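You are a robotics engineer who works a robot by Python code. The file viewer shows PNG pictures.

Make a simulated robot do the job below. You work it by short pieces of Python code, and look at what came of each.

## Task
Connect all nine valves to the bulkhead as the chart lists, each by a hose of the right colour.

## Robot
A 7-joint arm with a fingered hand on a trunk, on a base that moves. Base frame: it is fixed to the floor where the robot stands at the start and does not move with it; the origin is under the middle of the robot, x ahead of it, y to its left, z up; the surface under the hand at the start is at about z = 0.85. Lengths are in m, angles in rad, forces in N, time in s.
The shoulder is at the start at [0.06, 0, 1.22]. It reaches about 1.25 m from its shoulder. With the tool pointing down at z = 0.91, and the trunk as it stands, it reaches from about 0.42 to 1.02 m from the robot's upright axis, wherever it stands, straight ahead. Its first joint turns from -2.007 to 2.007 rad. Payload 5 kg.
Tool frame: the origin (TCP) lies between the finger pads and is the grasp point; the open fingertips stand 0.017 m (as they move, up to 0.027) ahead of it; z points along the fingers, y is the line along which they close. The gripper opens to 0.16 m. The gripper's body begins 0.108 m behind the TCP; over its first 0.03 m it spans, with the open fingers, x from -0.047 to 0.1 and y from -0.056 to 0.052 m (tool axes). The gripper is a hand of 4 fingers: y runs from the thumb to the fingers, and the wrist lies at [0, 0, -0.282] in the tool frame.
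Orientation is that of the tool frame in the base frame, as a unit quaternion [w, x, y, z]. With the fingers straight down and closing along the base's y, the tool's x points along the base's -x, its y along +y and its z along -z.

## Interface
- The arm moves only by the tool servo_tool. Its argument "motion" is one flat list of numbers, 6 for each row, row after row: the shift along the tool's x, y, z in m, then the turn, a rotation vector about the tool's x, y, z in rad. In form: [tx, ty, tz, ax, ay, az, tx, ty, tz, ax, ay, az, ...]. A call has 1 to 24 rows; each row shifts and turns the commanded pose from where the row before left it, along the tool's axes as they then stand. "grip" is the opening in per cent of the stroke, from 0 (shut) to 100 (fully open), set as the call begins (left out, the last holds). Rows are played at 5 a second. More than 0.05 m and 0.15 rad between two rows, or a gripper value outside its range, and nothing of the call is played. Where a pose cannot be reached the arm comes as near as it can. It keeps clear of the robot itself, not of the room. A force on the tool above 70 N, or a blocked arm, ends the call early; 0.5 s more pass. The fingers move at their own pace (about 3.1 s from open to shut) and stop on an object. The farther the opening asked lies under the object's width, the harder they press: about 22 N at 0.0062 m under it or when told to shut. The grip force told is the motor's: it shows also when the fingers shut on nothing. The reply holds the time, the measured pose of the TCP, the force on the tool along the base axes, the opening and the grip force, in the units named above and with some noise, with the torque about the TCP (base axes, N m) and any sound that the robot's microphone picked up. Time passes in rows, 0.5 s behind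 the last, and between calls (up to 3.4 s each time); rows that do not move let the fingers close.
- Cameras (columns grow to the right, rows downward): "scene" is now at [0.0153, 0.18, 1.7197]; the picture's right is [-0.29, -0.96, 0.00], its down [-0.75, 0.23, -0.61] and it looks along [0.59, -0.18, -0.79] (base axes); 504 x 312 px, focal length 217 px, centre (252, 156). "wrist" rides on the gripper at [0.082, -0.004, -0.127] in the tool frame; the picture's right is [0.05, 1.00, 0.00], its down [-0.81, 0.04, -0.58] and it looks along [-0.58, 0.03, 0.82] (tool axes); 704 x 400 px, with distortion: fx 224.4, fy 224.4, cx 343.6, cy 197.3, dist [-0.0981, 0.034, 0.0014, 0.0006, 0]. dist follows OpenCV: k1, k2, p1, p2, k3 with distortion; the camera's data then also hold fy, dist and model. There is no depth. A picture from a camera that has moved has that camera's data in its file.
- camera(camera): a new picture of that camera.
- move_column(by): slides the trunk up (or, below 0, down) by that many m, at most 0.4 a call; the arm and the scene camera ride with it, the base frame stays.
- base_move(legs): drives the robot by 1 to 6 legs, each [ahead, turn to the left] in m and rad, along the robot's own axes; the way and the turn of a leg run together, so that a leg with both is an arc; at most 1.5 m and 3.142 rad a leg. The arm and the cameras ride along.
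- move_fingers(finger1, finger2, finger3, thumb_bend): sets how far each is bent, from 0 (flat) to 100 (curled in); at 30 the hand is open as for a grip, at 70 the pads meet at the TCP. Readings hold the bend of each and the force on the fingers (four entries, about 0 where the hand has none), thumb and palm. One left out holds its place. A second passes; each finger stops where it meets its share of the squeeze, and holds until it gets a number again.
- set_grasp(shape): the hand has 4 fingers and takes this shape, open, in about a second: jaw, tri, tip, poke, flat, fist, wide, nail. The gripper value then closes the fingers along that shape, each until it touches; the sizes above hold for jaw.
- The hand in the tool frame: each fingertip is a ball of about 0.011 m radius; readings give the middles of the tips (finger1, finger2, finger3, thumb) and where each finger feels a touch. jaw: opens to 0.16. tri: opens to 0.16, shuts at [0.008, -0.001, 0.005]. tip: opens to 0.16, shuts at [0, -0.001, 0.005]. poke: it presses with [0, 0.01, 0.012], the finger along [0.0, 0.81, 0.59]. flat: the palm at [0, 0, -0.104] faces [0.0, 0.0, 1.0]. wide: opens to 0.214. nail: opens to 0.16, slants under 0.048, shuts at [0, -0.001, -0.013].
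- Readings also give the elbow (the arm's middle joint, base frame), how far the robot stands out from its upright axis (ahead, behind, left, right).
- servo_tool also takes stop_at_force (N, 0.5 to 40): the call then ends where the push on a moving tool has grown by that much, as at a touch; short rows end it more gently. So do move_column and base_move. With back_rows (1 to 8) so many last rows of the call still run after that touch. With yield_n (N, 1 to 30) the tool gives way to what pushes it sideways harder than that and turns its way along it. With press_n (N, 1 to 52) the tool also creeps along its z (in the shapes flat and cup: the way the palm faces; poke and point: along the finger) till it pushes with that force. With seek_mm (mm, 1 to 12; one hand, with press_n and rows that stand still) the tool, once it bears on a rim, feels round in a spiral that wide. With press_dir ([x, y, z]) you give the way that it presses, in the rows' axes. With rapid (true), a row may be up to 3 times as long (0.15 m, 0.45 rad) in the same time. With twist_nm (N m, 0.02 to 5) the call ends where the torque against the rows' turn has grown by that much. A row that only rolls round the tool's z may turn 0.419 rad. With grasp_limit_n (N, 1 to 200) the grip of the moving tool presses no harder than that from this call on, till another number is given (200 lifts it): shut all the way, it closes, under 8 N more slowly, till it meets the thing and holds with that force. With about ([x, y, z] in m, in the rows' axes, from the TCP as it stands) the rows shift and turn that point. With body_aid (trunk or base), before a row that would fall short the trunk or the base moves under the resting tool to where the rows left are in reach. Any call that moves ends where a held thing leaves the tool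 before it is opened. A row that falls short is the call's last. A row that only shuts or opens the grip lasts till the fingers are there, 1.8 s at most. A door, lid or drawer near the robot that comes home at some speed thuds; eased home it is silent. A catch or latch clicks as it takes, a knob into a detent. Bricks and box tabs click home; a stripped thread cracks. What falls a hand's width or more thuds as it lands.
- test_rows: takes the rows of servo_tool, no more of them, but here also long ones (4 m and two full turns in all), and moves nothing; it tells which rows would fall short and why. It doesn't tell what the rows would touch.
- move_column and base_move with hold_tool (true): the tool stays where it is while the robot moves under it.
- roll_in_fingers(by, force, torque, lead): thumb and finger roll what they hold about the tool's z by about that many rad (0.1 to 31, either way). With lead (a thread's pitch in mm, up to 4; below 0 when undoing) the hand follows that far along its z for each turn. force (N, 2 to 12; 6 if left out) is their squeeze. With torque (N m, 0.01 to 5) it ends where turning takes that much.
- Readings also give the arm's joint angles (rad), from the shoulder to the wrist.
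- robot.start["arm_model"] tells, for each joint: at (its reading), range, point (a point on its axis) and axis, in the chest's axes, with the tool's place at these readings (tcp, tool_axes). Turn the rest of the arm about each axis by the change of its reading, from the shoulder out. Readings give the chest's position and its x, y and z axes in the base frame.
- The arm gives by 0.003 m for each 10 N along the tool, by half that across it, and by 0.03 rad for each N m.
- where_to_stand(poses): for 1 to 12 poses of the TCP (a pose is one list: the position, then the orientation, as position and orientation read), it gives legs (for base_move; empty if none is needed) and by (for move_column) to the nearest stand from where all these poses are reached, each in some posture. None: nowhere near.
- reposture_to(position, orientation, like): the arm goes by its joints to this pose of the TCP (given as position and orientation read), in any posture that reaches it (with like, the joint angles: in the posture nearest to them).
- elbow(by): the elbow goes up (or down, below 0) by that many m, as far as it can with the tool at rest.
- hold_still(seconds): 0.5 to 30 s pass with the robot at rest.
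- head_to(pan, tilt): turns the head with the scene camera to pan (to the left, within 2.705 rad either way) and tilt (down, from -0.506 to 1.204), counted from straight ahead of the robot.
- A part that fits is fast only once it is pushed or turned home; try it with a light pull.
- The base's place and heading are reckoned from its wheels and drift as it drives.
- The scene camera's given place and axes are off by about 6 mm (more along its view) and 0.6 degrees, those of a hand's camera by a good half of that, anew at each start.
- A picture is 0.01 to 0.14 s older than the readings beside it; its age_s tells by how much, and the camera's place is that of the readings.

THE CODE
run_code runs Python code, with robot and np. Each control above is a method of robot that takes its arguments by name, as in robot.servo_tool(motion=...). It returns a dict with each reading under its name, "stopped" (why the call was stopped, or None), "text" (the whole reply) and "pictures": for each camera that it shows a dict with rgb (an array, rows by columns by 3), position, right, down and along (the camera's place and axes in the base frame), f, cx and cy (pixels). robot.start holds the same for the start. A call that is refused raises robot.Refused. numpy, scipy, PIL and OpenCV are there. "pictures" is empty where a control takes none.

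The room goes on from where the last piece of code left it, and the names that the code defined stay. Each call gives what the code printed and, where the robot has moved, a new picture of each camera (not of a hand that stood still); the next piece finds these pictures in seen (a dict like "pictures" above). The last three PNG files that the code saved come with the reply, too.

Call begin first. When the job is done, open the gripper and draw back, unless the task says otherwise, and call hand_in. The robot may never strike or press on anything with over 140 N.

Request:
begin()

```text
The code runs in /workdir/runs/start0.
t: 0.0
position: [0.5548, -0.3162, 1.1797]
orientation: [-0.001, 0.0, 1.0, 0.001]
ft_force: [-0.9, 0.3, 0.0]
moment: [0.01, 0.01, -0.01]
gripper_width: 0.1599
grasp_force: 0.2
shape: jaw
bend: [30.0, 30.0, 30.0, 30.0]
finger forces: [0.0, 0.0, 0.1, 0.0, 0.0, 0.0]
fingertips: [[0.0301, 0.0897, 0.0068], [-0.0003, 0.0897, 0.0073], [-0.0302, 0.0909, 0.007], [0.0003, -0.0923, 0.004]]
joint angles: [0.824, 0.298, 0.305, 1.887, -0.106, 0.97, -2.044]
elbow: [0.1961, -0.1276, 1.6852]
trunk travel left (down, up): [-0.575, 0.415]
robot x, y, heading: [0.0007, 0.0002, -0.0]
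stands out: [0.62, 0.31, 0.35, 0.424]
chest position: [-0.0007, -0.0006, 1.2195]
chest axes: [[1.0, 0.0, -0.0001], [0.0, 1.0, 0.0001], [0.0001, -0.0001, 1.0]]
head pan, tilt: [-0.298, 0.909]
at 0 s; pictures: scene, wrist
```

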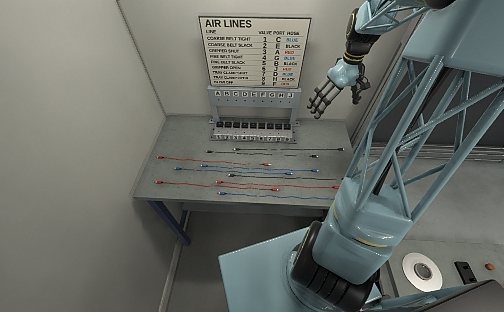

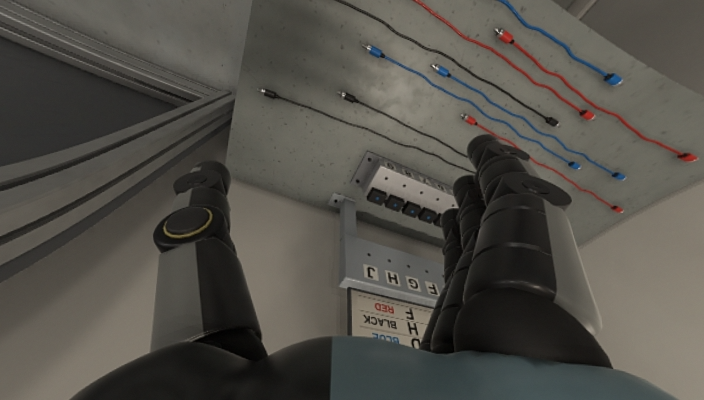

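```python
from PIL import Image
import cv2, time
print(robot.start.keys())
print(robot.start['arm_model'])
P=robot.start['pictures']
for k,v in P.items():
    print(k,{a:b for a,b in v.items() if a!='rgb'})
def save(img,name,crop=None,s=1):
    im=Image.fromarray(img)
    if crop: im=im.crop(crop)
    if s!=1: im=im.resize((int(im.width*s),int(im.height*s)),Image.LANCZOS)
    im.save(name)
save(P['scene']['rgb'],'a.png',(130,0,370,210),5)
save(P['wrist']['rgb'],'b.png',None,2)
```

```text
dict_keys(['stopped', 'text', 't', 'position', 'orientation', 'ft_force', 'moment', 'gripper_width', 'grasp_force', 'shape', 'bend', 'finger forces', 'fingertips', 'joint angles', 'elbow', 'trunk travel left (down, up)', 'robot x, y, heading', 'stands out', 'chest position', 'chest axes', 'head pan, tilt', 'pictures', 'arm_model'])
{'at': [0.82414, 0.29915, 0.30456, 1.88705, -0.10594, 0.97058, -2.04326], 'range': [[-1.95477, 1.95477], [-0.31416, 2.70526], [-2.56563, 2.56563], [0.03491, 2.56563], [-2.86234, 2.86234], [-2.00713, 2.00713], [-3.00197, 3.00197]], 'point': [[0.0599, 0.0001, -0.0999], [0.0599, 0.0001, 0.0001], [0.0899, -0.0323, 0.1432], [0.1961, -0.128, 0.465], [0.324, -0.1984, 0.4172], [0.5545, -0.3159, 0.2403], [0.5545, -0.3159, 0.1703]], 'axis': [[0.0001, -0.0001, -1.0], [0.7339, 0.6792, 0.0], [0.2001, -0.2163, 0.9556], [0.5055, 0.8583, 0.0884], [0.7354, -0.375, -0.5644], [0.455, 0.8905, 0.0011], [0.0009, 0.0008, -1.0]], 'slides': [False, False, False, False, False, False, False], 'tcp': [0.5547, -0.3157, -0.0414], 'tool_axes': [[-1.0, 0.0, -0.0009], [0.0, 1.0, 0.0008], [0.0009, 0.0008, -1.0]]}
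scene {'position': array([0.0153, 0.18  , 1.7197]), 'right': array([-0.2937, -0.9559,  0.    ]), 'down': array([-0.7539,  0.2317, -0.6147]), 'along': array([ 0.5876, -0.1805, -0.7887]), 'f': 217.1, 'cx': 252.0, 'cy': 156.0, 'age_s': 0.033}
wrist {'position': array([ 0.4727, -0.3215,  1.3064]), 'right': array([-5.230e-02,  9.987e-01,  7.000e-04]), 'down': array([0.8151, 0.0423, 0.5777]), 'along': array([ 0.5769,  0.0308, -0.8163]), 'f': 224.4, 'cx': 343.6, 'cy': 197.3, 'fy': 224.4, 'dist': array([-0.0981,  0.034 ,  0.0014,  0.0006,  0.    ]), 'model': 'radial', 'age_s': 0.018}
at 0 s; pictures: a.png, b.png
```

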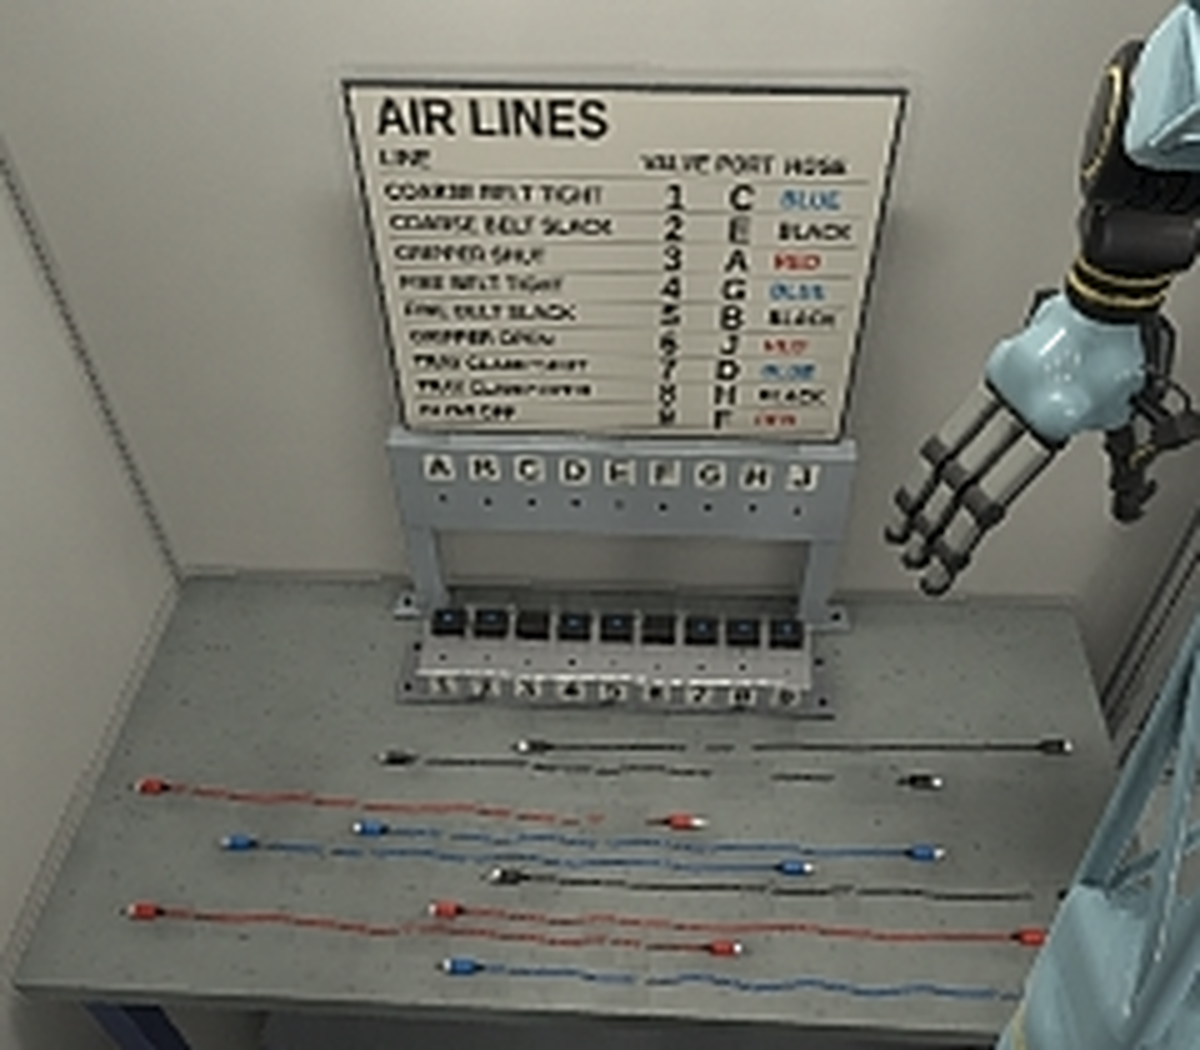

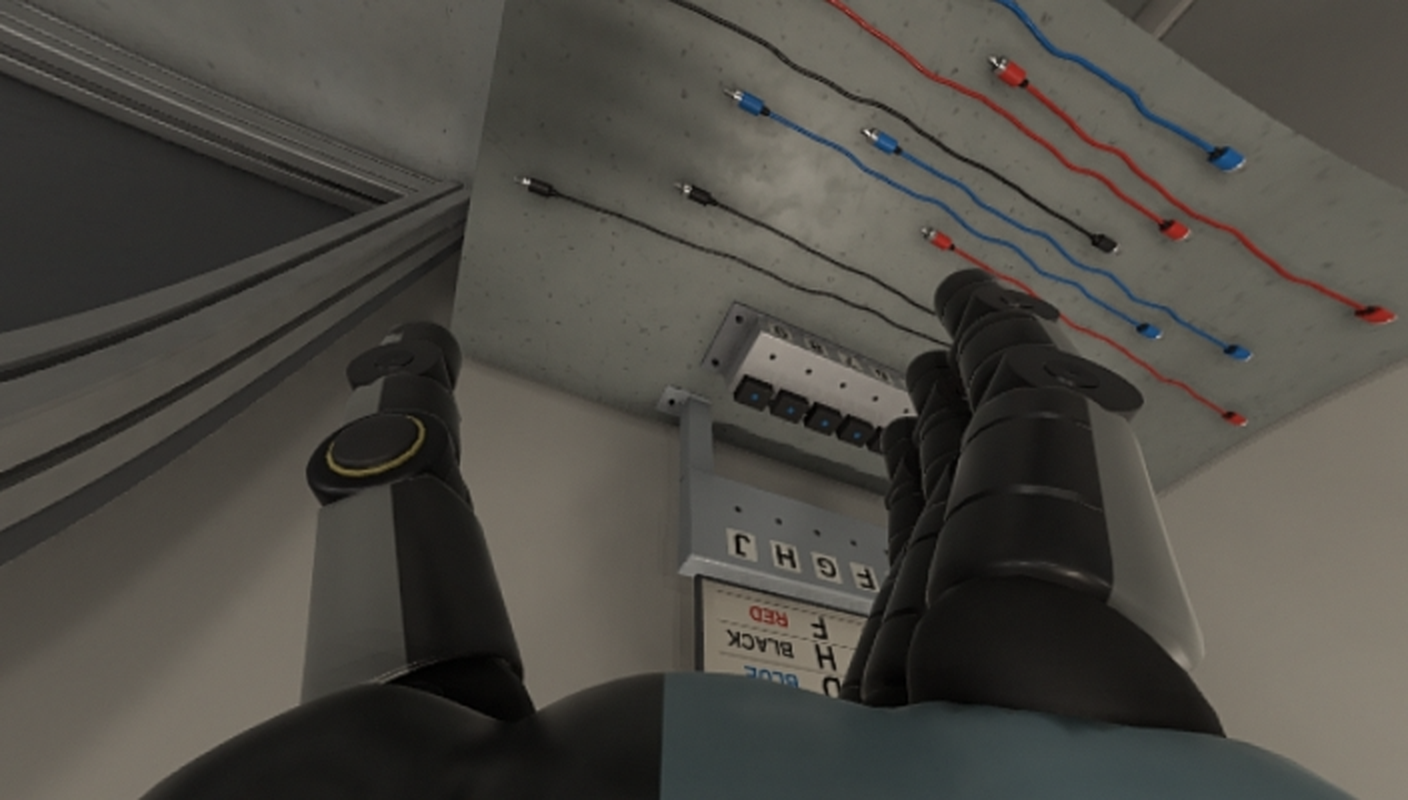

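```python
from scipy.spatial.transform import Rotation as Rot
np.set_printoptions(precision=4,suppress=True,linewidth=160)
def q2R(q): return Rot.from_quat([q[1],q[2],q[3],q[0]]).as_matrix()
def R2q(R):
    q=Rot.from_matrix(R).as_quat(); return [float(q[3]),float(q[0]),float(q[1]),float(q[2])]
def unit(v):
    v=np.array(v,float); return v/np.linalg.norm(v)
def camR(c): return np.array([c['right'],c['down'],c['along']]).T
def Kd(c):
    K=np.array([[c['f'],0,c['cx']],[0,c.get('fy',c['f']),c['cy']],[0,0,1.]])
    return K,np.array(c.get('dist',np.zeros(5)),float)
def ray(c,u,v):
    K,d=Kd(c)
    p=cv2.undistortPointsIter(np.array([[[u,v]]],float),K,d,None,None,(3,50,1e-9))[0,0]
    return unit(camR(c)@np.array([p[0],p[1],1]))
def onz(c,u,v,z):
    r=ray(c,u,v); o=np.array(c['position']); return o+r*(z-o[2])/r[2]
def proj(c,X):
    K,d=Kd(c); X=np.atleast_2d(np.array(X,float))
    Xc=(X-c['position'])@camR(c)
    p,_=cv2.projectPoints(Xc,np.zeros(3),np.zeros(3),K,d)
    return p[:,0,:]
def tri(obs):
    A=np.zeros((3,3));b=np.zeros(3)
    for c,u,v in obs:
        r=ray(c,u,v);M=np.eye(3)-np.outer(r,r);A+=M;b+=M@c['position']
    return np.linalg.solve(A,b)
S=P['scene'];W=P['wrist']
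def sp(x,y): return (130+x/5-0.4,y/5-0.4)
for n,(x,y) in dict(tBL=(183,578),tBR=(1075,600),tFL=(18,985),tF2=(990,1022),baseL=(397,703),baseR=(832,716),k1=(530,746),k1b=(1055,746),b9=(460,967)).items():
    print(n,onz(S,*sp(x,y),0.85))
for n,(s,w) in dict(J=((797,511),(738,509)),H=((752,509),(779,521)),v9=((786,669),(772,357)),v8=((743,667),(808,371)),k=((1055,746),(540,187))).items():
    print(n,tri([(S,*sp(*s)),(W,w[0]/2-.25,w[1]/2-.25)]))
```

```text
tBL [1.1074 0.3786 0.85  ]
tBR [ 0.7621 -0.6154  0.85  ]
tFL [0.5998 0.5514 0.85  ]
tF2 [ 0.315  -0.2547  0.85  ]
baseL [0.8344 0.1706 0.85  ]
baseR [ 0.6796 -0.2695  0.85  ]
k1 [0.7339 0.0487 0.85  ]
k1b [ 0.5731 -0.4746  0.85  ]
b9 [0.5022 0.173  0.85  ]
J [ 0.8031 -0.2565  1.0265]
H [ 0.8191 -0.2144  1.0266]
v9 [ 0.705  -0.221   0.9079]
v8 [ 0.7206 -0.1797  0.9075]
k [ 0.5513 -0.4488  0.8841]
at 0 s; pictures: none, as the robot has not moved
```

```python
import pickle
YAW=-0.335
def setT(y):
    global YAW,TR,U,V,Z
    YAW=y; TR=Rot.from_euler('z',y).as_matrix(); U,V,Z=TR.T
setT(YAW)
def T2B(p): return TR@np.array(p,float)
def B2T(p): return np.array(p,float)@TR
def Rtool(pitch=0,yaw=0,roll=0):
    # degrees; pitch: fingers tilt forward (+u) from straight down; yaw about vertical; roll about tool z
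    R0=np.array([[-1,0,0],[0,1,0],[0,0,-1.]])
    return TR@Rot.from_euler('z',yaw,degrees=True).as_matrix()@Rot.from_euler('y',-pitch,degrees=True).as_matrix()@R0@Rot.from_euler('z',roll,degrees=True).as_matrix()
last=robot.start
def upd(r):
    global last
    last=r
    if r.get('stopped'): print('STOPPED:',r['stopped'])
    return r
def pose(): return np.array(last['position'],float),q2R(last['orientation'])
def rows_between(p0,R0,p1,R1,ds=0.04,da=0.12,nmin=1):
    rv=Rot.from_matrix(R0.T@R1).as_rotvec()
    n=int(max(nmin,np.ceil(np.linalg.norm(p1-p0)/ds),np.ceil(np.linalg.norm(rv)/da)))
    rows=[];R=R0.copy()
    for i in range(n):
        rows.append(list(R.T@((p1-p0)/n))+list(rv/n))
        R=R@Rot.from_rotvec(rv/n).as_matrix()
    return rows
def flat(rows): return [float(x) for r in rows for x in r]
def servo(rows,**kw):
    return upd(robot.servo_tool(motion=flat(rows),**kw))
def goto(p,R=None,ds=0.04,da=0.12,**kw):
    p0,R0=pose()
    if R is None: R=R0
    rows=rows_between(p0,R0,np.array(p,float),R,ds,da)
    for i in range(0,len(rows),24):
        r=servo(rows[i:i+24],**kw)
        if r.get('stopped'): break
    p1,R1=pose()
    e=np.linalg.norm(p1-p);ea=np.linalg.norm(Rot.from_matrix(R1.T@R).as_rotvec())
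    if e>0.004 or ea>0.03: print('goto err',B2T(p1-p),ea)
    return r
def st():
    p,R=pose()
    print('T pos',B2T(p),'z',B2T(R[:,2]),'x',B2T(R[:,0]),'F',B2T(last['ft_force']).round(1),'w',last['gripper_width'],'gf',last['grasp_force'],'q',np.round(last['joint angles'],2))
shots=[]
def shot(cam='wrist'):
    r=robot.camera(camera=cam)
    c=dict(r['pictures'][cam])
    if 'position' in r: upd(r)
    c['tp'],c['tR']=pose()
    shots.append(c); c['id']=len(shots)-1
    return c
print(B2T(pose()[0]))
r=goto(T2B([0.62,0.05,1.15]),Rtool(15))
print(r['text']); print(r['pictures'].keys())
r=robot.camera(camera='wrist'); print(r['text'],r.keys())
c=shot(); save(c['rgb'][::-1,::-1],'a.png',None,2)
```

```text
[ 0.6279 -0.1162  1.1797]
t: 1.6
position: [0.6025, -0.155, 1.1492]
orientation: [0.131, 0.166, 0.977, -0.023]
ft_force: [0.1, 0.4, 0.6]
moment: [0.05, 0.01, 0.0]
gripper_width: 0.1599
grasp_force: 0.1
shape: jaw
bend: [30.0, 30.0, 30.0, 30.0]
finger forces: [0.0, 0.0, 0.1, 0.0, 0.0, 0.0]
fingertips: [[0.0299, 0.0902, 0.0058], [-0.0003, 0.09, 0.0063], [-0.0297, 0.0906, 0.0058], [0.0003, -0.0923, 0.004]]
joint angles: [0.552, 0.175, 0.311, 2.161, -0.15, 0.553, -1.37]
elbow: [0.1747, -0.0526, 1.7037]
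joints allow a turn about the tool's z of: [5.585, -2.443]
trunk travel left (down, up): [-0.575, 0.415]
robot x, y, heading: [0.0007, 0.0002, -0.0]
stands out: [0.677, 0.31, 0.35, 0.35]
chest position: [-0.001, -0.0008, 1.2195]
chest axes: [[1.0, -0.0001, 0.0001], [0.0001, 1.0, 0.0003], [-0.0001, -0.0003, 1.0]]
head pan, tilt: [-0.298, 0.909]
dict_keys([])
taken dict_keys(['stopped', 'text', 'taken', 'pictures'])
at 2 s; pictures: scene, wrist, a.png
```

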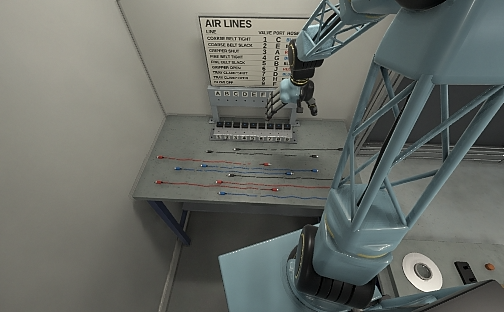

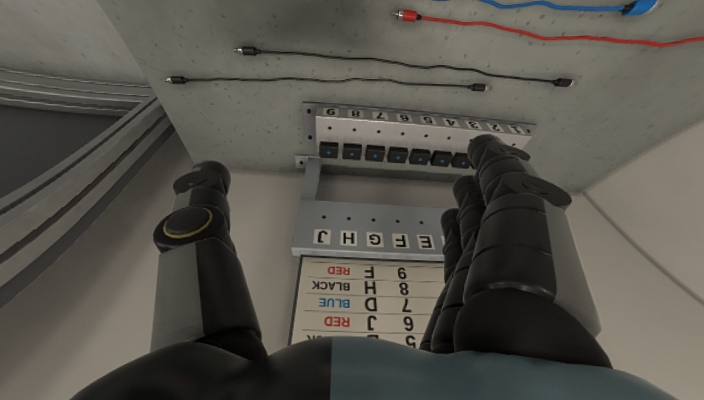

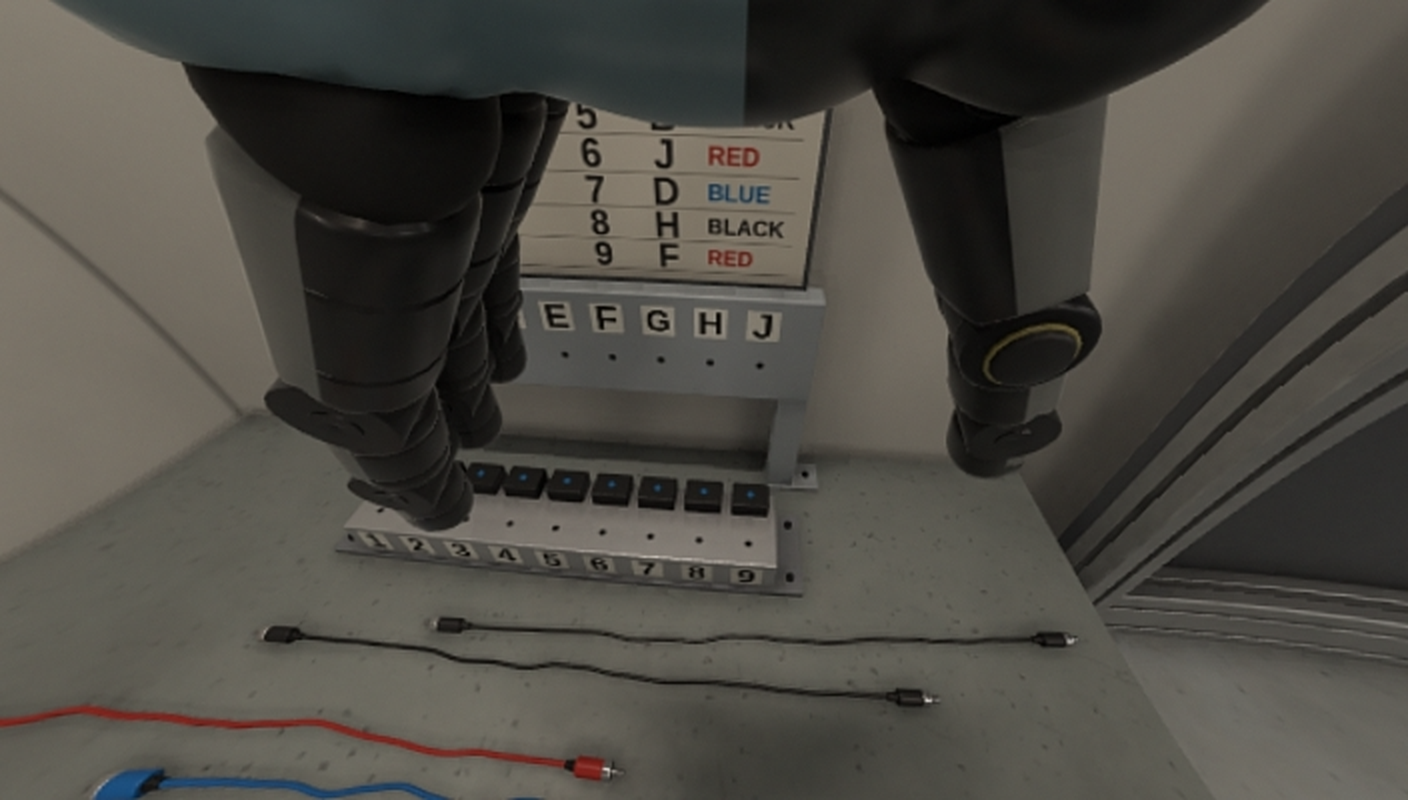

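```python
def flip(c): return np.ascontiguousarray(c['rgb'][::-1,::-1])
def sheet(imgs,name,cols=2):
    h=max(i.shape[0] for i in imgs);w=max(i.shape[1] for i in imgs)
    rows=(len(imgs)+cols-1)//cols
    out=np.zeros((rows*h,cols*w,3),np.uint8)
    for k,i in enumerate(imgs):
        out[k//cols*h:k//cols*h+i.shape[0],k%cols*w:k%cols*w+i.shape[1]]=i
    Image.fromarray(out).save(name)
def still(n=2,**kw): return servo([[0]*6]*n,**kw)
sv=[shots[0]]
for (p,a) in [((0.70,0.05,1.02),(10,0)),((0.72,0.12,1.06),(40,0)),((0.70,0.2,1.0),(10,0)),((0.72,0.3,1.06),(40,0)),((0.70,0.35,1.0),(10,0)),((0.66,0.3,1.05),(20,-30)),((0.66,0.15,1.05),(20,30)),((0.68,0.2,1.25),(45,0))]:
    goto(T2B(p),Rtool(*a)); still(1); st()
    sv.append(shot())
sheet([flip(c) for c in sv[1:5]],'a.png'); sheet([flip(c) for c in sv[5:9]],'b.png')
```

```text
T pos [0.7009 0.0483 1.0202] z [ 0.1758 -0.     -0.9844] x [-0.9844 -0.0064 -0.1758] F [ 0.7 -0.4  0.2] w 0.1599 gf 0.1 q [ 0.48  0.52  0.24  1.98 -0.26  0.5  -1.3 ]
T pos [0.7197 0.1199 1.0604] z [ 0.6387  0.0015 -0.7695] x [-0.7695  0.0053 -0.6387] F [ 0.3  0.3 -0.2] w 0.1599 gf 0.1 q [-0.32  0.46 -0.52  2.24 -0.32 -0.19 -0.98]
T pos [0.7009 0.1994 0.9984] z [ 0.1727 -0.0052 -0.985 ] x [-0.985  -0.0005 -0.1727] F [-0.3  0.1 -0.3] w 0.1599 gf 0.1 q [ 0.1   0.57  0.08  1.91 -0.2   0.5  -1.1 ]
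T pos [0.7208 0.2995 1.06  ] z [ 0.6438  0.0012 -0.7652] x [-0.7652  0.0034 -0.6438] F [-0.4 -0.4  0.5] w 0.1599 gf 0.1 q [-0.77  0.6  -0.72  2.08 -0.39 -0.03 -0.57]
T pos [0.7004 0.3505 1.0024] z [ 0.1775  0.0017 -0.9841] x [-0.9841  0.0001 -0.1775] F [-0.9 -0.8  0.2] w 0.1599 gf 0.0 q [-0.19  0.65 -0.02  1.75 -0.13  0.59 -0.96]
T pos [0.6605 0.301  1.0482] z [ 0.2931 -0.1679 -0.9412] x [-0.8161  0.4689 -0.3378] F [0.7 0.2 0.5] w 0.1599 gf 0.1 q [-0.55  0.54 -0.41  1.92 -0.18  0.56 -0.35]
T pos [0.6572 0.1519 1.0492] z [ 0.2995  0.1693 -0.939 ] x [-0.8136 -0.4688 -0.344 ] F [-1.2 -0.1  0.1] w 0.1599 gf 0.0 q [ 0.36  0.39  0.22  2.15  0.14  0.28 -2.06]
T pos [0.6812 0.1977 1.2517] z [ 0.705   0.0001 -0.7092] x [-0.7092 -0.0025 -0.705 ] F [-0.6  0.4  1.2] w 0.1599 gf 0.0 q [-0.51  0.08 -0.46  2.2  -1.07  0.27 -0.22]
at 19 s; pictures: scene, wrist, a.png, b.png
```

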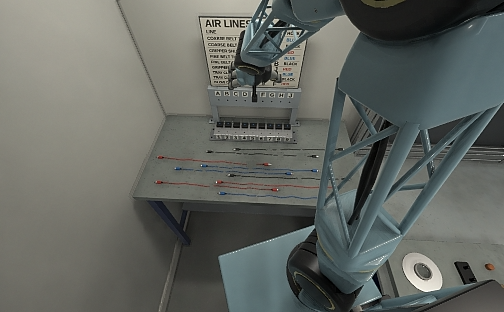

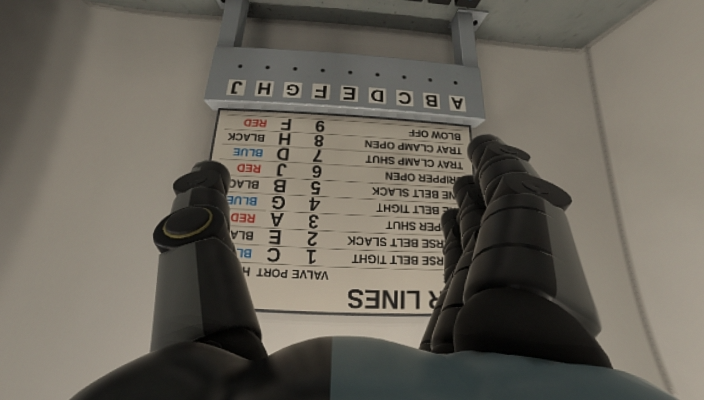

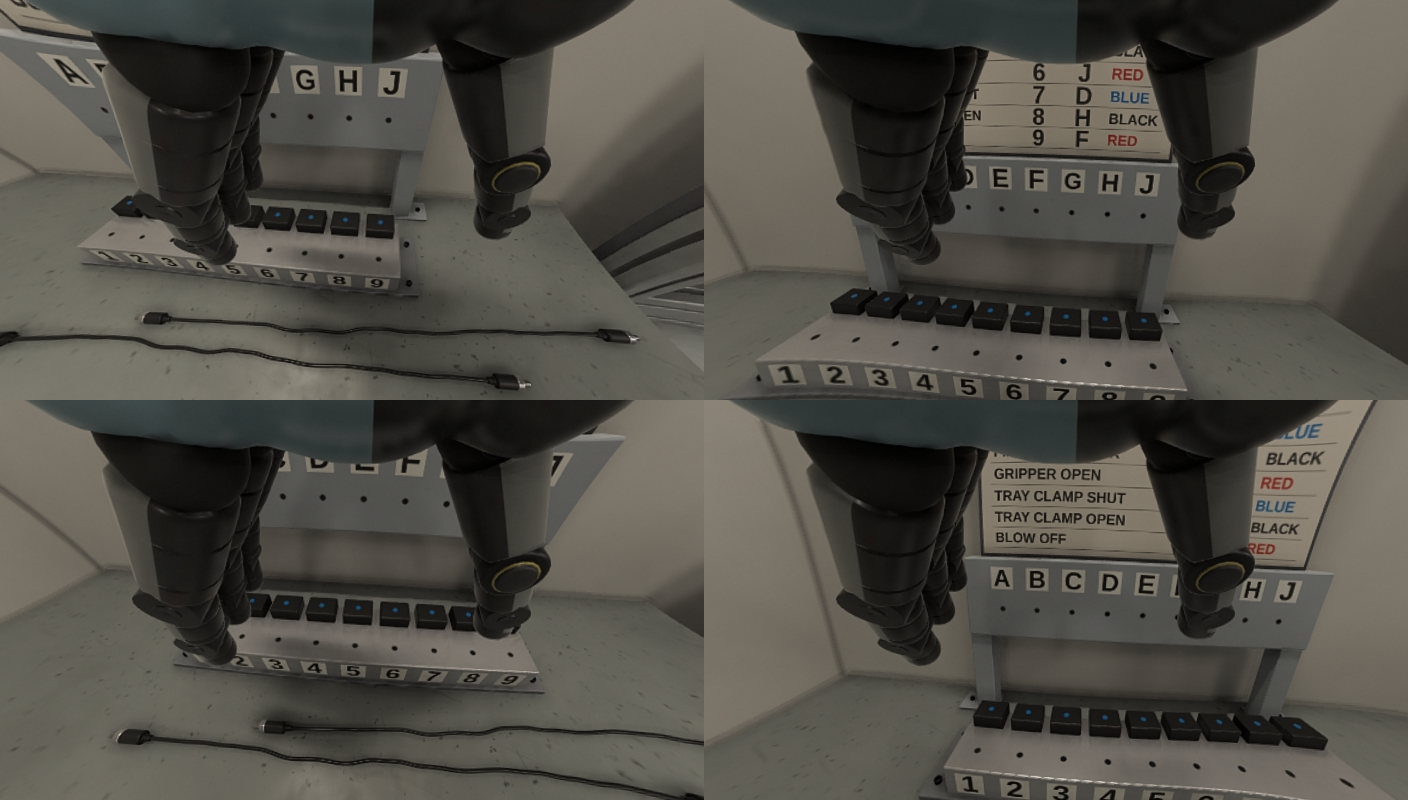

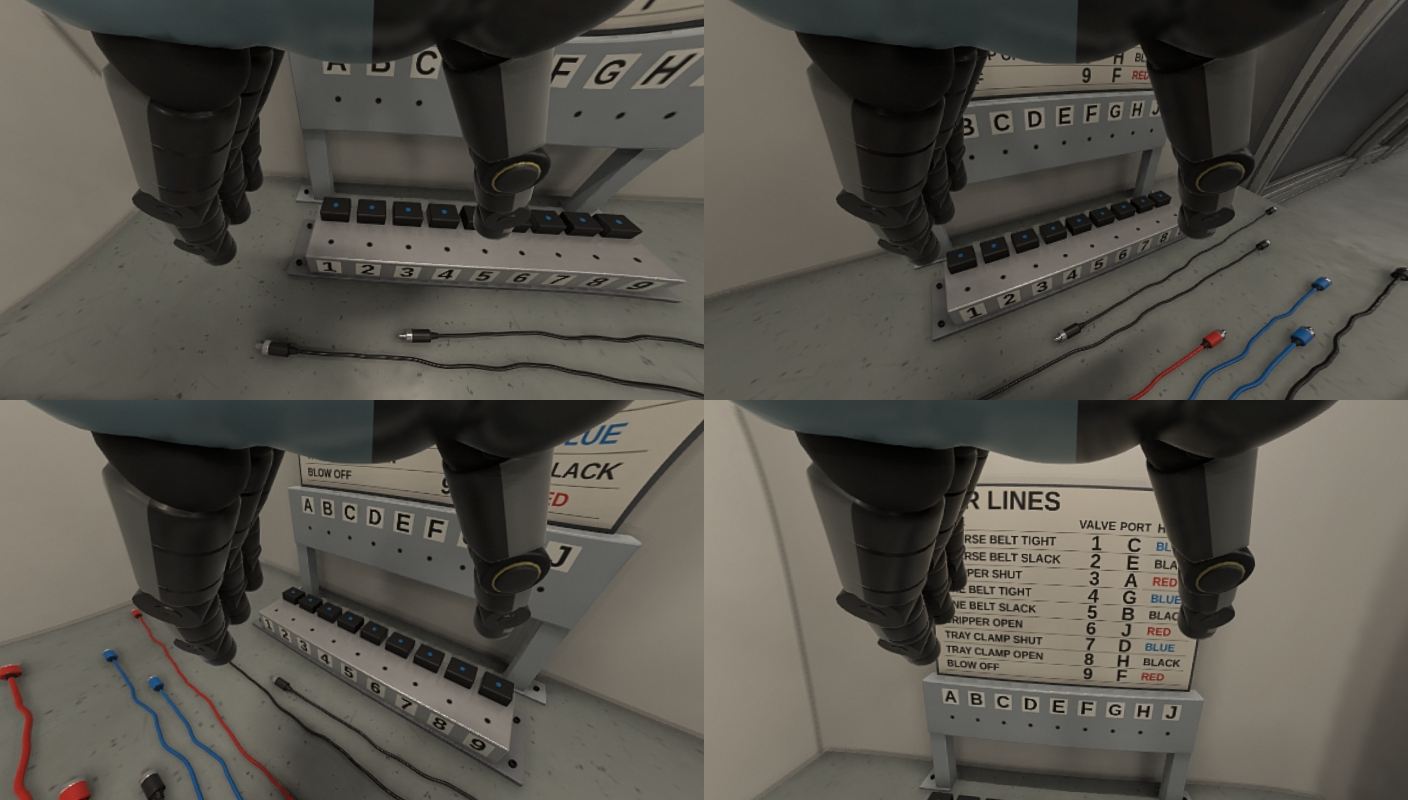

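```python
for i in range(5):
    r=still(1); c=shot()
    print(np.array(r['position']),np.array(r['orientation']),r['joint angles'],r['chest position'],'|',c['position'],c['along'],c['right'], (c['position']-c['tp'])@c['tR'])
def blob(c,uv,rad=7):
    g=c['rgb'].astype(float).mean(2)
    u,v=uv
    if not(rad+3<u<704-rad-3 and rad+3<v<400-rad-3): return None
    gb=cv2.GaussianBlur(g,(0,0),1.0)
    x0,y0=int(round(u)),int(round(v))
    w=gb[y0-rad:y0+rad+1,x0-rad:x0+rad+1]
    if np.median(w)<60: return None
    j,i=np.unravel_index(w.argmin(),w.shape); x0+=i-rad;y0+=j-rad
    R_=6
    if not(R_<x0<704-R_-1 and R_<y0<400-R_-1): return None
    w=g[y0-R_:y0+R_+1,x0-R_:x0+R_+1]
    ring=np.r_[w[0],w[-1],w[:,0],w[:,-1]]
    bg=np.median(ring)
    if ring.min()<0.68*bg or w.min()>0.65*bg: return None
    wt=np.clip(bg*0.88-w,0,None)
    yy,xx=np.mgrid[-R_:R_+1,-R_:R_+1]
    return np.array([x0+(wt*xx).sum()/wt.sum(),y0+(wt*yy).sum()/wt.sum()])
HB=np.array([T2B([0.843,0.382-0.045*i,1.0265]) for i in range(9)])
HV=np.array([T2B([0.738,0.383-0.045*i,0.9077]) for i in range(9)])
ims=[]
for c in sv:
    im=c['rgb'].copy()
    for X in np.r_[HB,HV]:
        uv=proj(c,X)[0]
        cv2.circle(im,tuple(int(round(a)) for a in np.clip(uv,-1000,2000)),2,(255,0,0),-1)
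    ims.append(im[::-1,::-1])
sheet(ims[1:5],'a.png')
```

```text
[ 0.7083 -0.0372  1.2516] [ 0.376  0.153  0.912 -0.064] [-0.506, 0.082, -0.464, 2.196, -1.07, 0.272, -0.218] [0.0004, 0.0008, 1.22] | [0.5658 0.0067 1.2851] [ 0.9392 -0.2972 -0.1719] [ 0.2948  0.9547 -0.0407] [ 0.0821 -0.0052 -0.1288]
[ 0.7083 -0.0372  1.2516] [ 0.376  0.153  0.912 -0.064] [-0.506, 0.082, -0.464, 2.196, -1.07, 0.271, -0.218] [0.0004, 0.0008, 1.22] | [0.5658 0.0066 1.2851] [ 0.9392 -0.2972 -0.172 ] [ 0.2947  0.9547 -0.0407] [ 0.0821 -0.0053 -0.1288]
[ 0.7083 -0.0373  1.2516] [ 0.376  0.153  0.912 -0.064] [-0.506, 0.082, -0.464, 2.196, -1.07, 0.271, -0.218] [0.0004, 0.0008, 1.22] | [0.5658 0.0066 1.2851] [ 0.9392 -0.2972 -0.172 ] [ 0.2947  0.9547 -0.0407] [ 0.0821 -0.0052 -0.1288]
[ 0.7083 -0.0373  1.2516] [ 0.376  0.153  0.912 -0.064] [-0.506, 0.082, -0.464, 2.196, -1.07, 0.271, -0.218] [0.0004, 0.0008, 1.22] | [0.5658 0.0066 1.2851] [ 0.9392 -0.2972 -0.172 ] [ 0.2947  0.9547 -0.0406] [ 0.0821 -0.0052 -0.1288]
[ 0.7083 -0.0373  1.2516] [ 0.376  0.153  0.912 -0.064] [-0.506, 0.082, -0.464, 2.196, -1.07, 0.271, -0.218] [0.0004, 0.0008, 1.22] | [0.5658 0.0066 1.2851] [ 0.9392 -0.2972 -0.172 ] [ 0.2947  0.9547 -0.0407] [ 0.0821 -0.0052 -0.1288]
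at 21 s; pictures: scene, wrist, a.png
```

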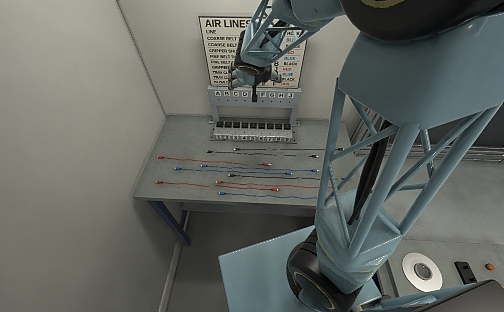

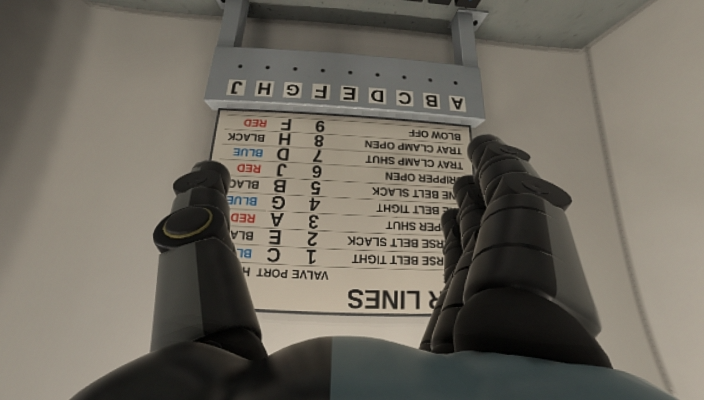

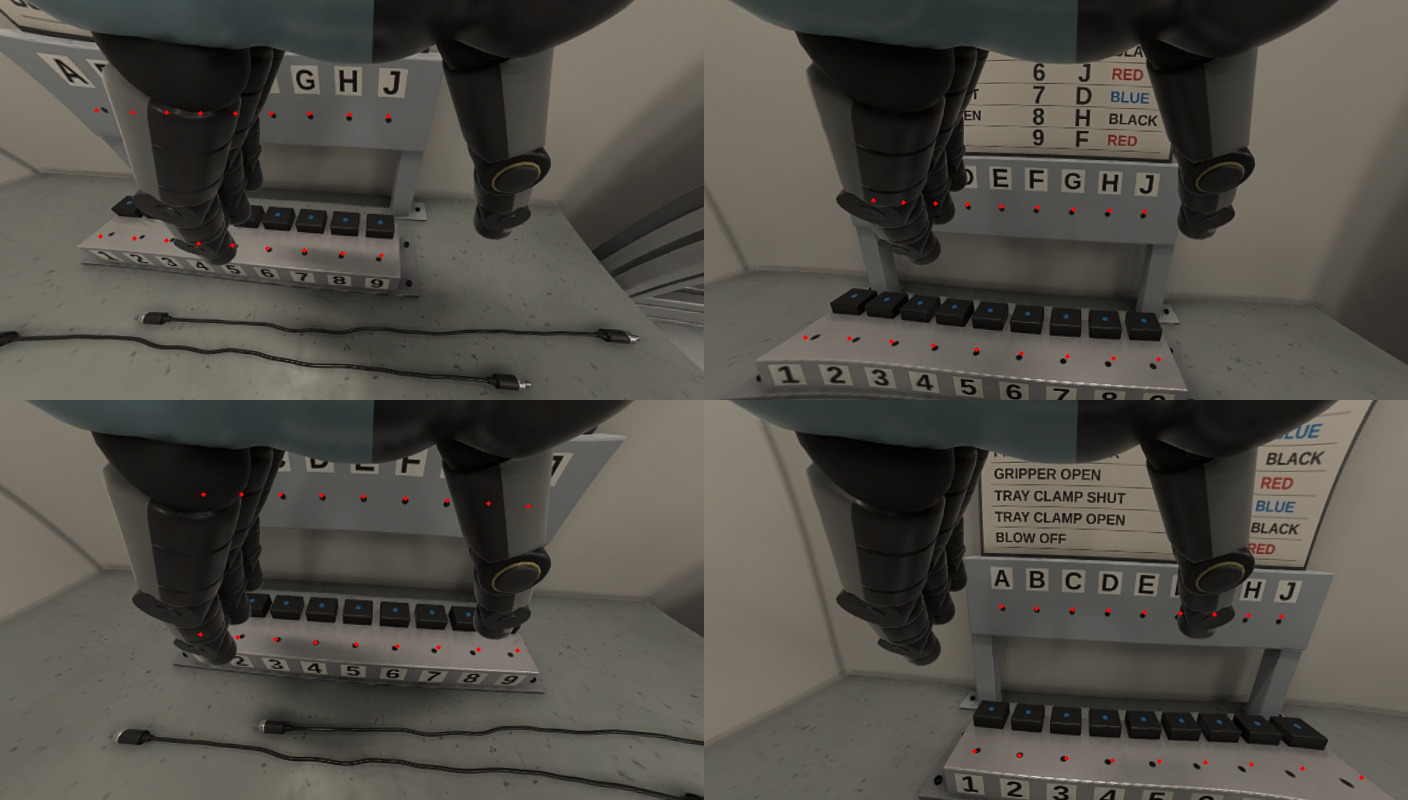

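```python
from scipy.optimize import least_squares
for c in sv:
    print((c['position']-c['tp'])@c['tR'], Rot.from_matrix(c['tR'].T@camR(c)).as_rotvec())
def fitobs(obs,views,mode,X0):
    n=len(X0)
    def cams(x):
        out=[]
        for c in views:
            if mode=='cam':
                Rc=camR(c); u_,s_,vt=np.linalg.svd(Rc); Rc=u_@vt
                p=c['position']+Rc@x[:3]; R=Rc@Rot.from_rotvec(x[3:6]).as_matrix()
            else:
                R=c['tR']@RC0@Rot.from_rotvec(x[3:6]).as_matrix(); p=c['tp']+c['tR']@(PC0+x[:3])
            d=dict(c); d.update(position=p,right=R[:,0],down=R[:,1],along=R[:,2]); out.append(d)
        return out
    def f(x):
        cs=cams(x); X=x[6:].reshape(n,3)
        return np.r_[np.concatenate([proj(cs[k],X[j])[0]-uv for k,j,uv in obs]),x[:3]/0.004*0.3,x[3:6]/0.006*0.3]
    s=least_squares(f,np.r_[np.zeros(6),X0.ravel()],loss='soft_l1',f_scale=0.7)
    return s,cams(s.x)
PC0=np.array([0.082,-0.004,-0.127]); RC0=Rot.from_matrix([c['tR'].T@camR(c) for c in sv]).mean().as_matrix()
X0=np.r_[HB,HV]
for it in range(2):
    obs=[]
    for k,c in enumerate(sv if it==0 else cs):
        for j,X in enumerate(X0):
            b=blob(c,proj(c,X)[0],rad=7 if it==0 else 3)
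            if b is not None: obs.append((k,j,b))
    for mode in ['tcp','cam']:
        s,cs=fitobs(obs,sv,mode,X0)
        res=s.fun[:-6].reshape(-1,2)
        print(mode,len(obs),'rms',np.sqrt((res**2).mean()),np.median(abs(res)),s.x[:6])
    X0=s.x[6:].reshape(-1,3)
print(B2T(X0))
for k in range(len(sv)):
    m=[i for i,o in enumerate(obs) if o[0]==k]; print(k,len(m),res[m].mean(0),res[m].std(0))
```

```text
[ 0.0824 -0.0048 -0.1286] [-0.4888 -0.4691  1.4667]
[ 0.083  -0.0059 -0.1291] [-0.4897 -0.465   1.4681]
[ 0.0819 -0.0044 -0.1286] [-0.4922 -0.4666  1.4668]
[ 0.0819 -0.0053 -0.1292] [-0.4913 -0.4674  1.4672]
[ 0.0813 -0.0055 -0.1282] [-0.494  -0.4629  1.4673]
[ 0.0831 -0.0055 -0.1271] [-0.4919 -0.464   1.4674]
[ 0.081  -0.0064 -0.1291] [-0.4917 -0.4683  1.4678]
[ 0.0817 -0.006  -0.1283] [-0.4909 -0.466   1.4663]
[ 0.0821 -0.0052 -0.1286] [-0.4884 -0.4699  1.4662]
tcp 112 rms 0.5093806709244922 0.28343556515588375 [-0.0013  0.0014 -0.0006  0.0015 -0.0062 -0.0042]
cam 112 rms 0.36696679254552483 0.2076651297029457 [ 0.0008  0.0006  0.0002  0.0021 -0.0021 -0.0051]
tcp 90 rms 0.4648836795377452 0.27474818533082157 [ 0.      0.0016 -0.0002  0.0006 -0.007  -0.0048]
cam 90 rms 0.36046647225175965 0.18565486289156752 [ 0.0018  0.0002 -0.0004  0.0021 -0.0053 -0.0054]
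[[0.8479 0.3797 1.0226]
 [0.8494 0.3364 1.0209]
 [0.848  0.2914 1.0212]
 [0.8471 0.2475 1.0213]
 [0.8465 0.2022 1.0213]
 [0.8452 0.1573 1.0215]
 [0.844  0.1124 1.0216]
 [0.8433 0.0678 1.0217]
 [0.8431 0.022  1.0211]
 [0.7465 0.3849 0.8969]
 [0.7456 0.34   0.8969]
 [0.7447 0.2951 0.8966]
 [0.7439 0.2501 0.8964]
 [0.7431 0.2048 0.8961]
 [0.7421 0.16   0.8964]
 [0.7409 0.1153 0.8965]
 [0.7396 0.0703 0.8968]
 [0.7389 0.025  0.8966]]
0 11 [ 0.0784 -0.0564] [0.1945 0.0941]
1 8 [-0.123   0.0926] [0.1979 0.182 ]
2 7 [-0.9508  0.26  ] [0.1105 0.1119]
3 8 [ 0.6186 -0.1597] [0.3418 0.2813]
4 8 [-0.3755 -0.227 ] [0.2836 0.3192]
5 9 [-0.1035  0.0938] [0.1229 0.095 ]
6 14 [ 0.1739 -0.1466] [0.2362 0.0579]
7 16 [0.2023 0.1643] [0.365  0.1786]
8 9 [ 0.3352 -0.0487] [0.2072 0.1077]
at 21 s; pictures: none, as the robot has not moved
```

```python
CAL=s.x[:6].copy()
HB=X0[:9].copy();HV=X0[9:].copy()
d=np.linalg.svd(np.r_[HV-HV.mean(0),HB-HB.mean(0)])[2][0]; d*=np.sign(d[1]); print(d,np.arctan2(-d[0],d[1]))
setT(np.arctan2(-d[0],d[1])); print(B2T(HB),B2T(HV))
goto(T2B([0.58,0.15,1.12]),Rtool(0,0))
def fing(): print(last['shape'],'w',last['gripper_width'],'bend',last['bend'],'tips',np.array(last['fingertips']).round(4).tolist(),'ff',last['finger forces'],'gf',last['grasp_force'])
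ims=[];sc=[]
upd(robot.set_grasp(shape='nail')); fing(); ims.append(flip(shot())); sc.append(shot('scene')['rgb'])
for g in [30,18,10,0]:
    still(10,grip=g); fing(); 
    if g!=30: ims.append(flip(shot())); sc.append(shot('scene')['rgb'])
sheet(ims,'a.png')
sheet([cv2.resize(x[0:160,170:370],None,fx=3.5,fy=3.5,interpolation=cv2.INTER_CUBIC) for x in sc],'b.png')
print(last['text'])
```

```text
[0.3471 0.9378 0.0008] -0.35449252336744963
[[0.8403 0.3961 1.0226]
 [0.8427 0.3528 1.0209]
 [0.8422 0.3079 1.0212]
 [0.8422 0.264  1.0213]
 [0.8424 0.2187 1.0213]
 [0.8419 0.1737 1.0215]
 [0.8416 0.1288 1.0216]
 [0.8419 0.0842 1.0217]
 [0.8425 0.0384 1.0211]] [[0.7389 0.3994 0.8969]
 [0.7388 0.3545 0.8969]
 [0.7388 0.3096 0.8966]
 [0.7389 0.2646 0.8964]
 [0.739  0.2192 0.8961]
 [0.7388 0.1744 0.8964]
 [0.7386 0.1297 0.8965]
 [0.7381 0.0847 0.8968]
 [0.7383 0.0394 0.8966]]
nail w 0.1599 bend [3.0, 30.0, 3.0, 28.0] tips [[0.0296, 0.1225, -0.0141], [-0.0003, 0.09, 0.0063], [-0.0293, 0.1225, -0.0142], [0.0003, -0.0931, 0.0044]] ff [0.1, 0.1, 0.1, 0.1, 0.1, 0.0] gf 0.1
nail w 0.0486 bend [2.0, 62.0, 2.0, 45.0] tips [[0.0298, 0.1227, -0.0131], [0.0006, 0.0334, -0.0111], [-0.0297, 0.1218, -0.0137], [-0.0001, -0.0373, -0.0144]] ff [0.0, 0.0, 0.0, 0.1, 0.1, 0.0] gf 0.1
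nail w 0.0287 bend [2.0, 68.0, 2.0, 53.0] tips [[0.0296, 0.1252, -0.0149], [0.0003, 0.0254, -0.0116], [-0.0298, 0.1249, -0.0147], [0.0, -0.0275, -0.0142]] ff [0.0, 0.0, 0.0, 0.0, 0.1, 0.0] gf 0.1
nail w 0.016 bend [1.0, 71.0, 3.0, 57.0] tips [[0.0296, 0.1252, -0.0149], [0.0002, 0.0176, -0.0123], [-0.0297, 0.122, -0.0108], [0.0006, -0.021, -0.0136]] ff [0.1, 0.0, 0.0, 0.0, 0.1, 0.0] gf 0.1
nail w 0.0 bend [26.0, 76.0, 26.0, 86.0] tips [[0.0304, 0.0951, 0.0043], [-0.0003, 0.0061, -0.0125], [-0.0298, 0.0957, 0.004], [0.0002, -0.0107, -0.0149]] ff [0.0, 0.0, 0.0, 0.0, 0.1, 0.1] gf 21.8
t: 36.9
position: [0.5965, -0.0589, 1.12]
orientation: [0.0, 0.177, 0.984, -0.002]
ft_force: [-0.3, -0.9, -0.6]
mean force: [0.08, -0.18, 0.14]
moment: [0.01, -0.01, 0.02]
gripper_width: 0.0
grasp_force: 21.8
shape: nail
bend: [26.0, 76.0, 26.0, 86.0]
finger forces: [0.0, 0.0, 0.0, 0.0, 0.1, 0.1]
fingertips: [[0.0304, 0.0951, 0.0043], [-0.0003, 0.0061, -0.0125], [-0.0298, 0.0957, 0.004], [0.0002, -0.0107, -0.0149]]
joint angles: [-0.077, 0.279, -0.213, 2.059, 0.075, 0.812, -1.396]
elbow: [0.2381, 0.0036, 1.6868]
joints allow a turn about the tool's z of: [5.411, -1.745]
trunk travel left (down, up): [-0.575, 0.415]
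robot x, y, heading: [0.0007, 0.0002, -0.0]
stands out: [0.672, 0.31, 0.35, 0.35]
chest position: [0.0004, 0.0008, 1.22]
chest axes: [[1.0, 0.0, -0.0001], [0.0, 1.0, -0.0001], [0.0001, 0.0001, 1.0]]
head pan, tilt: [-0.298, 0.909]
at 37 s; pictures: scene, wrist, a.png, b.png
```

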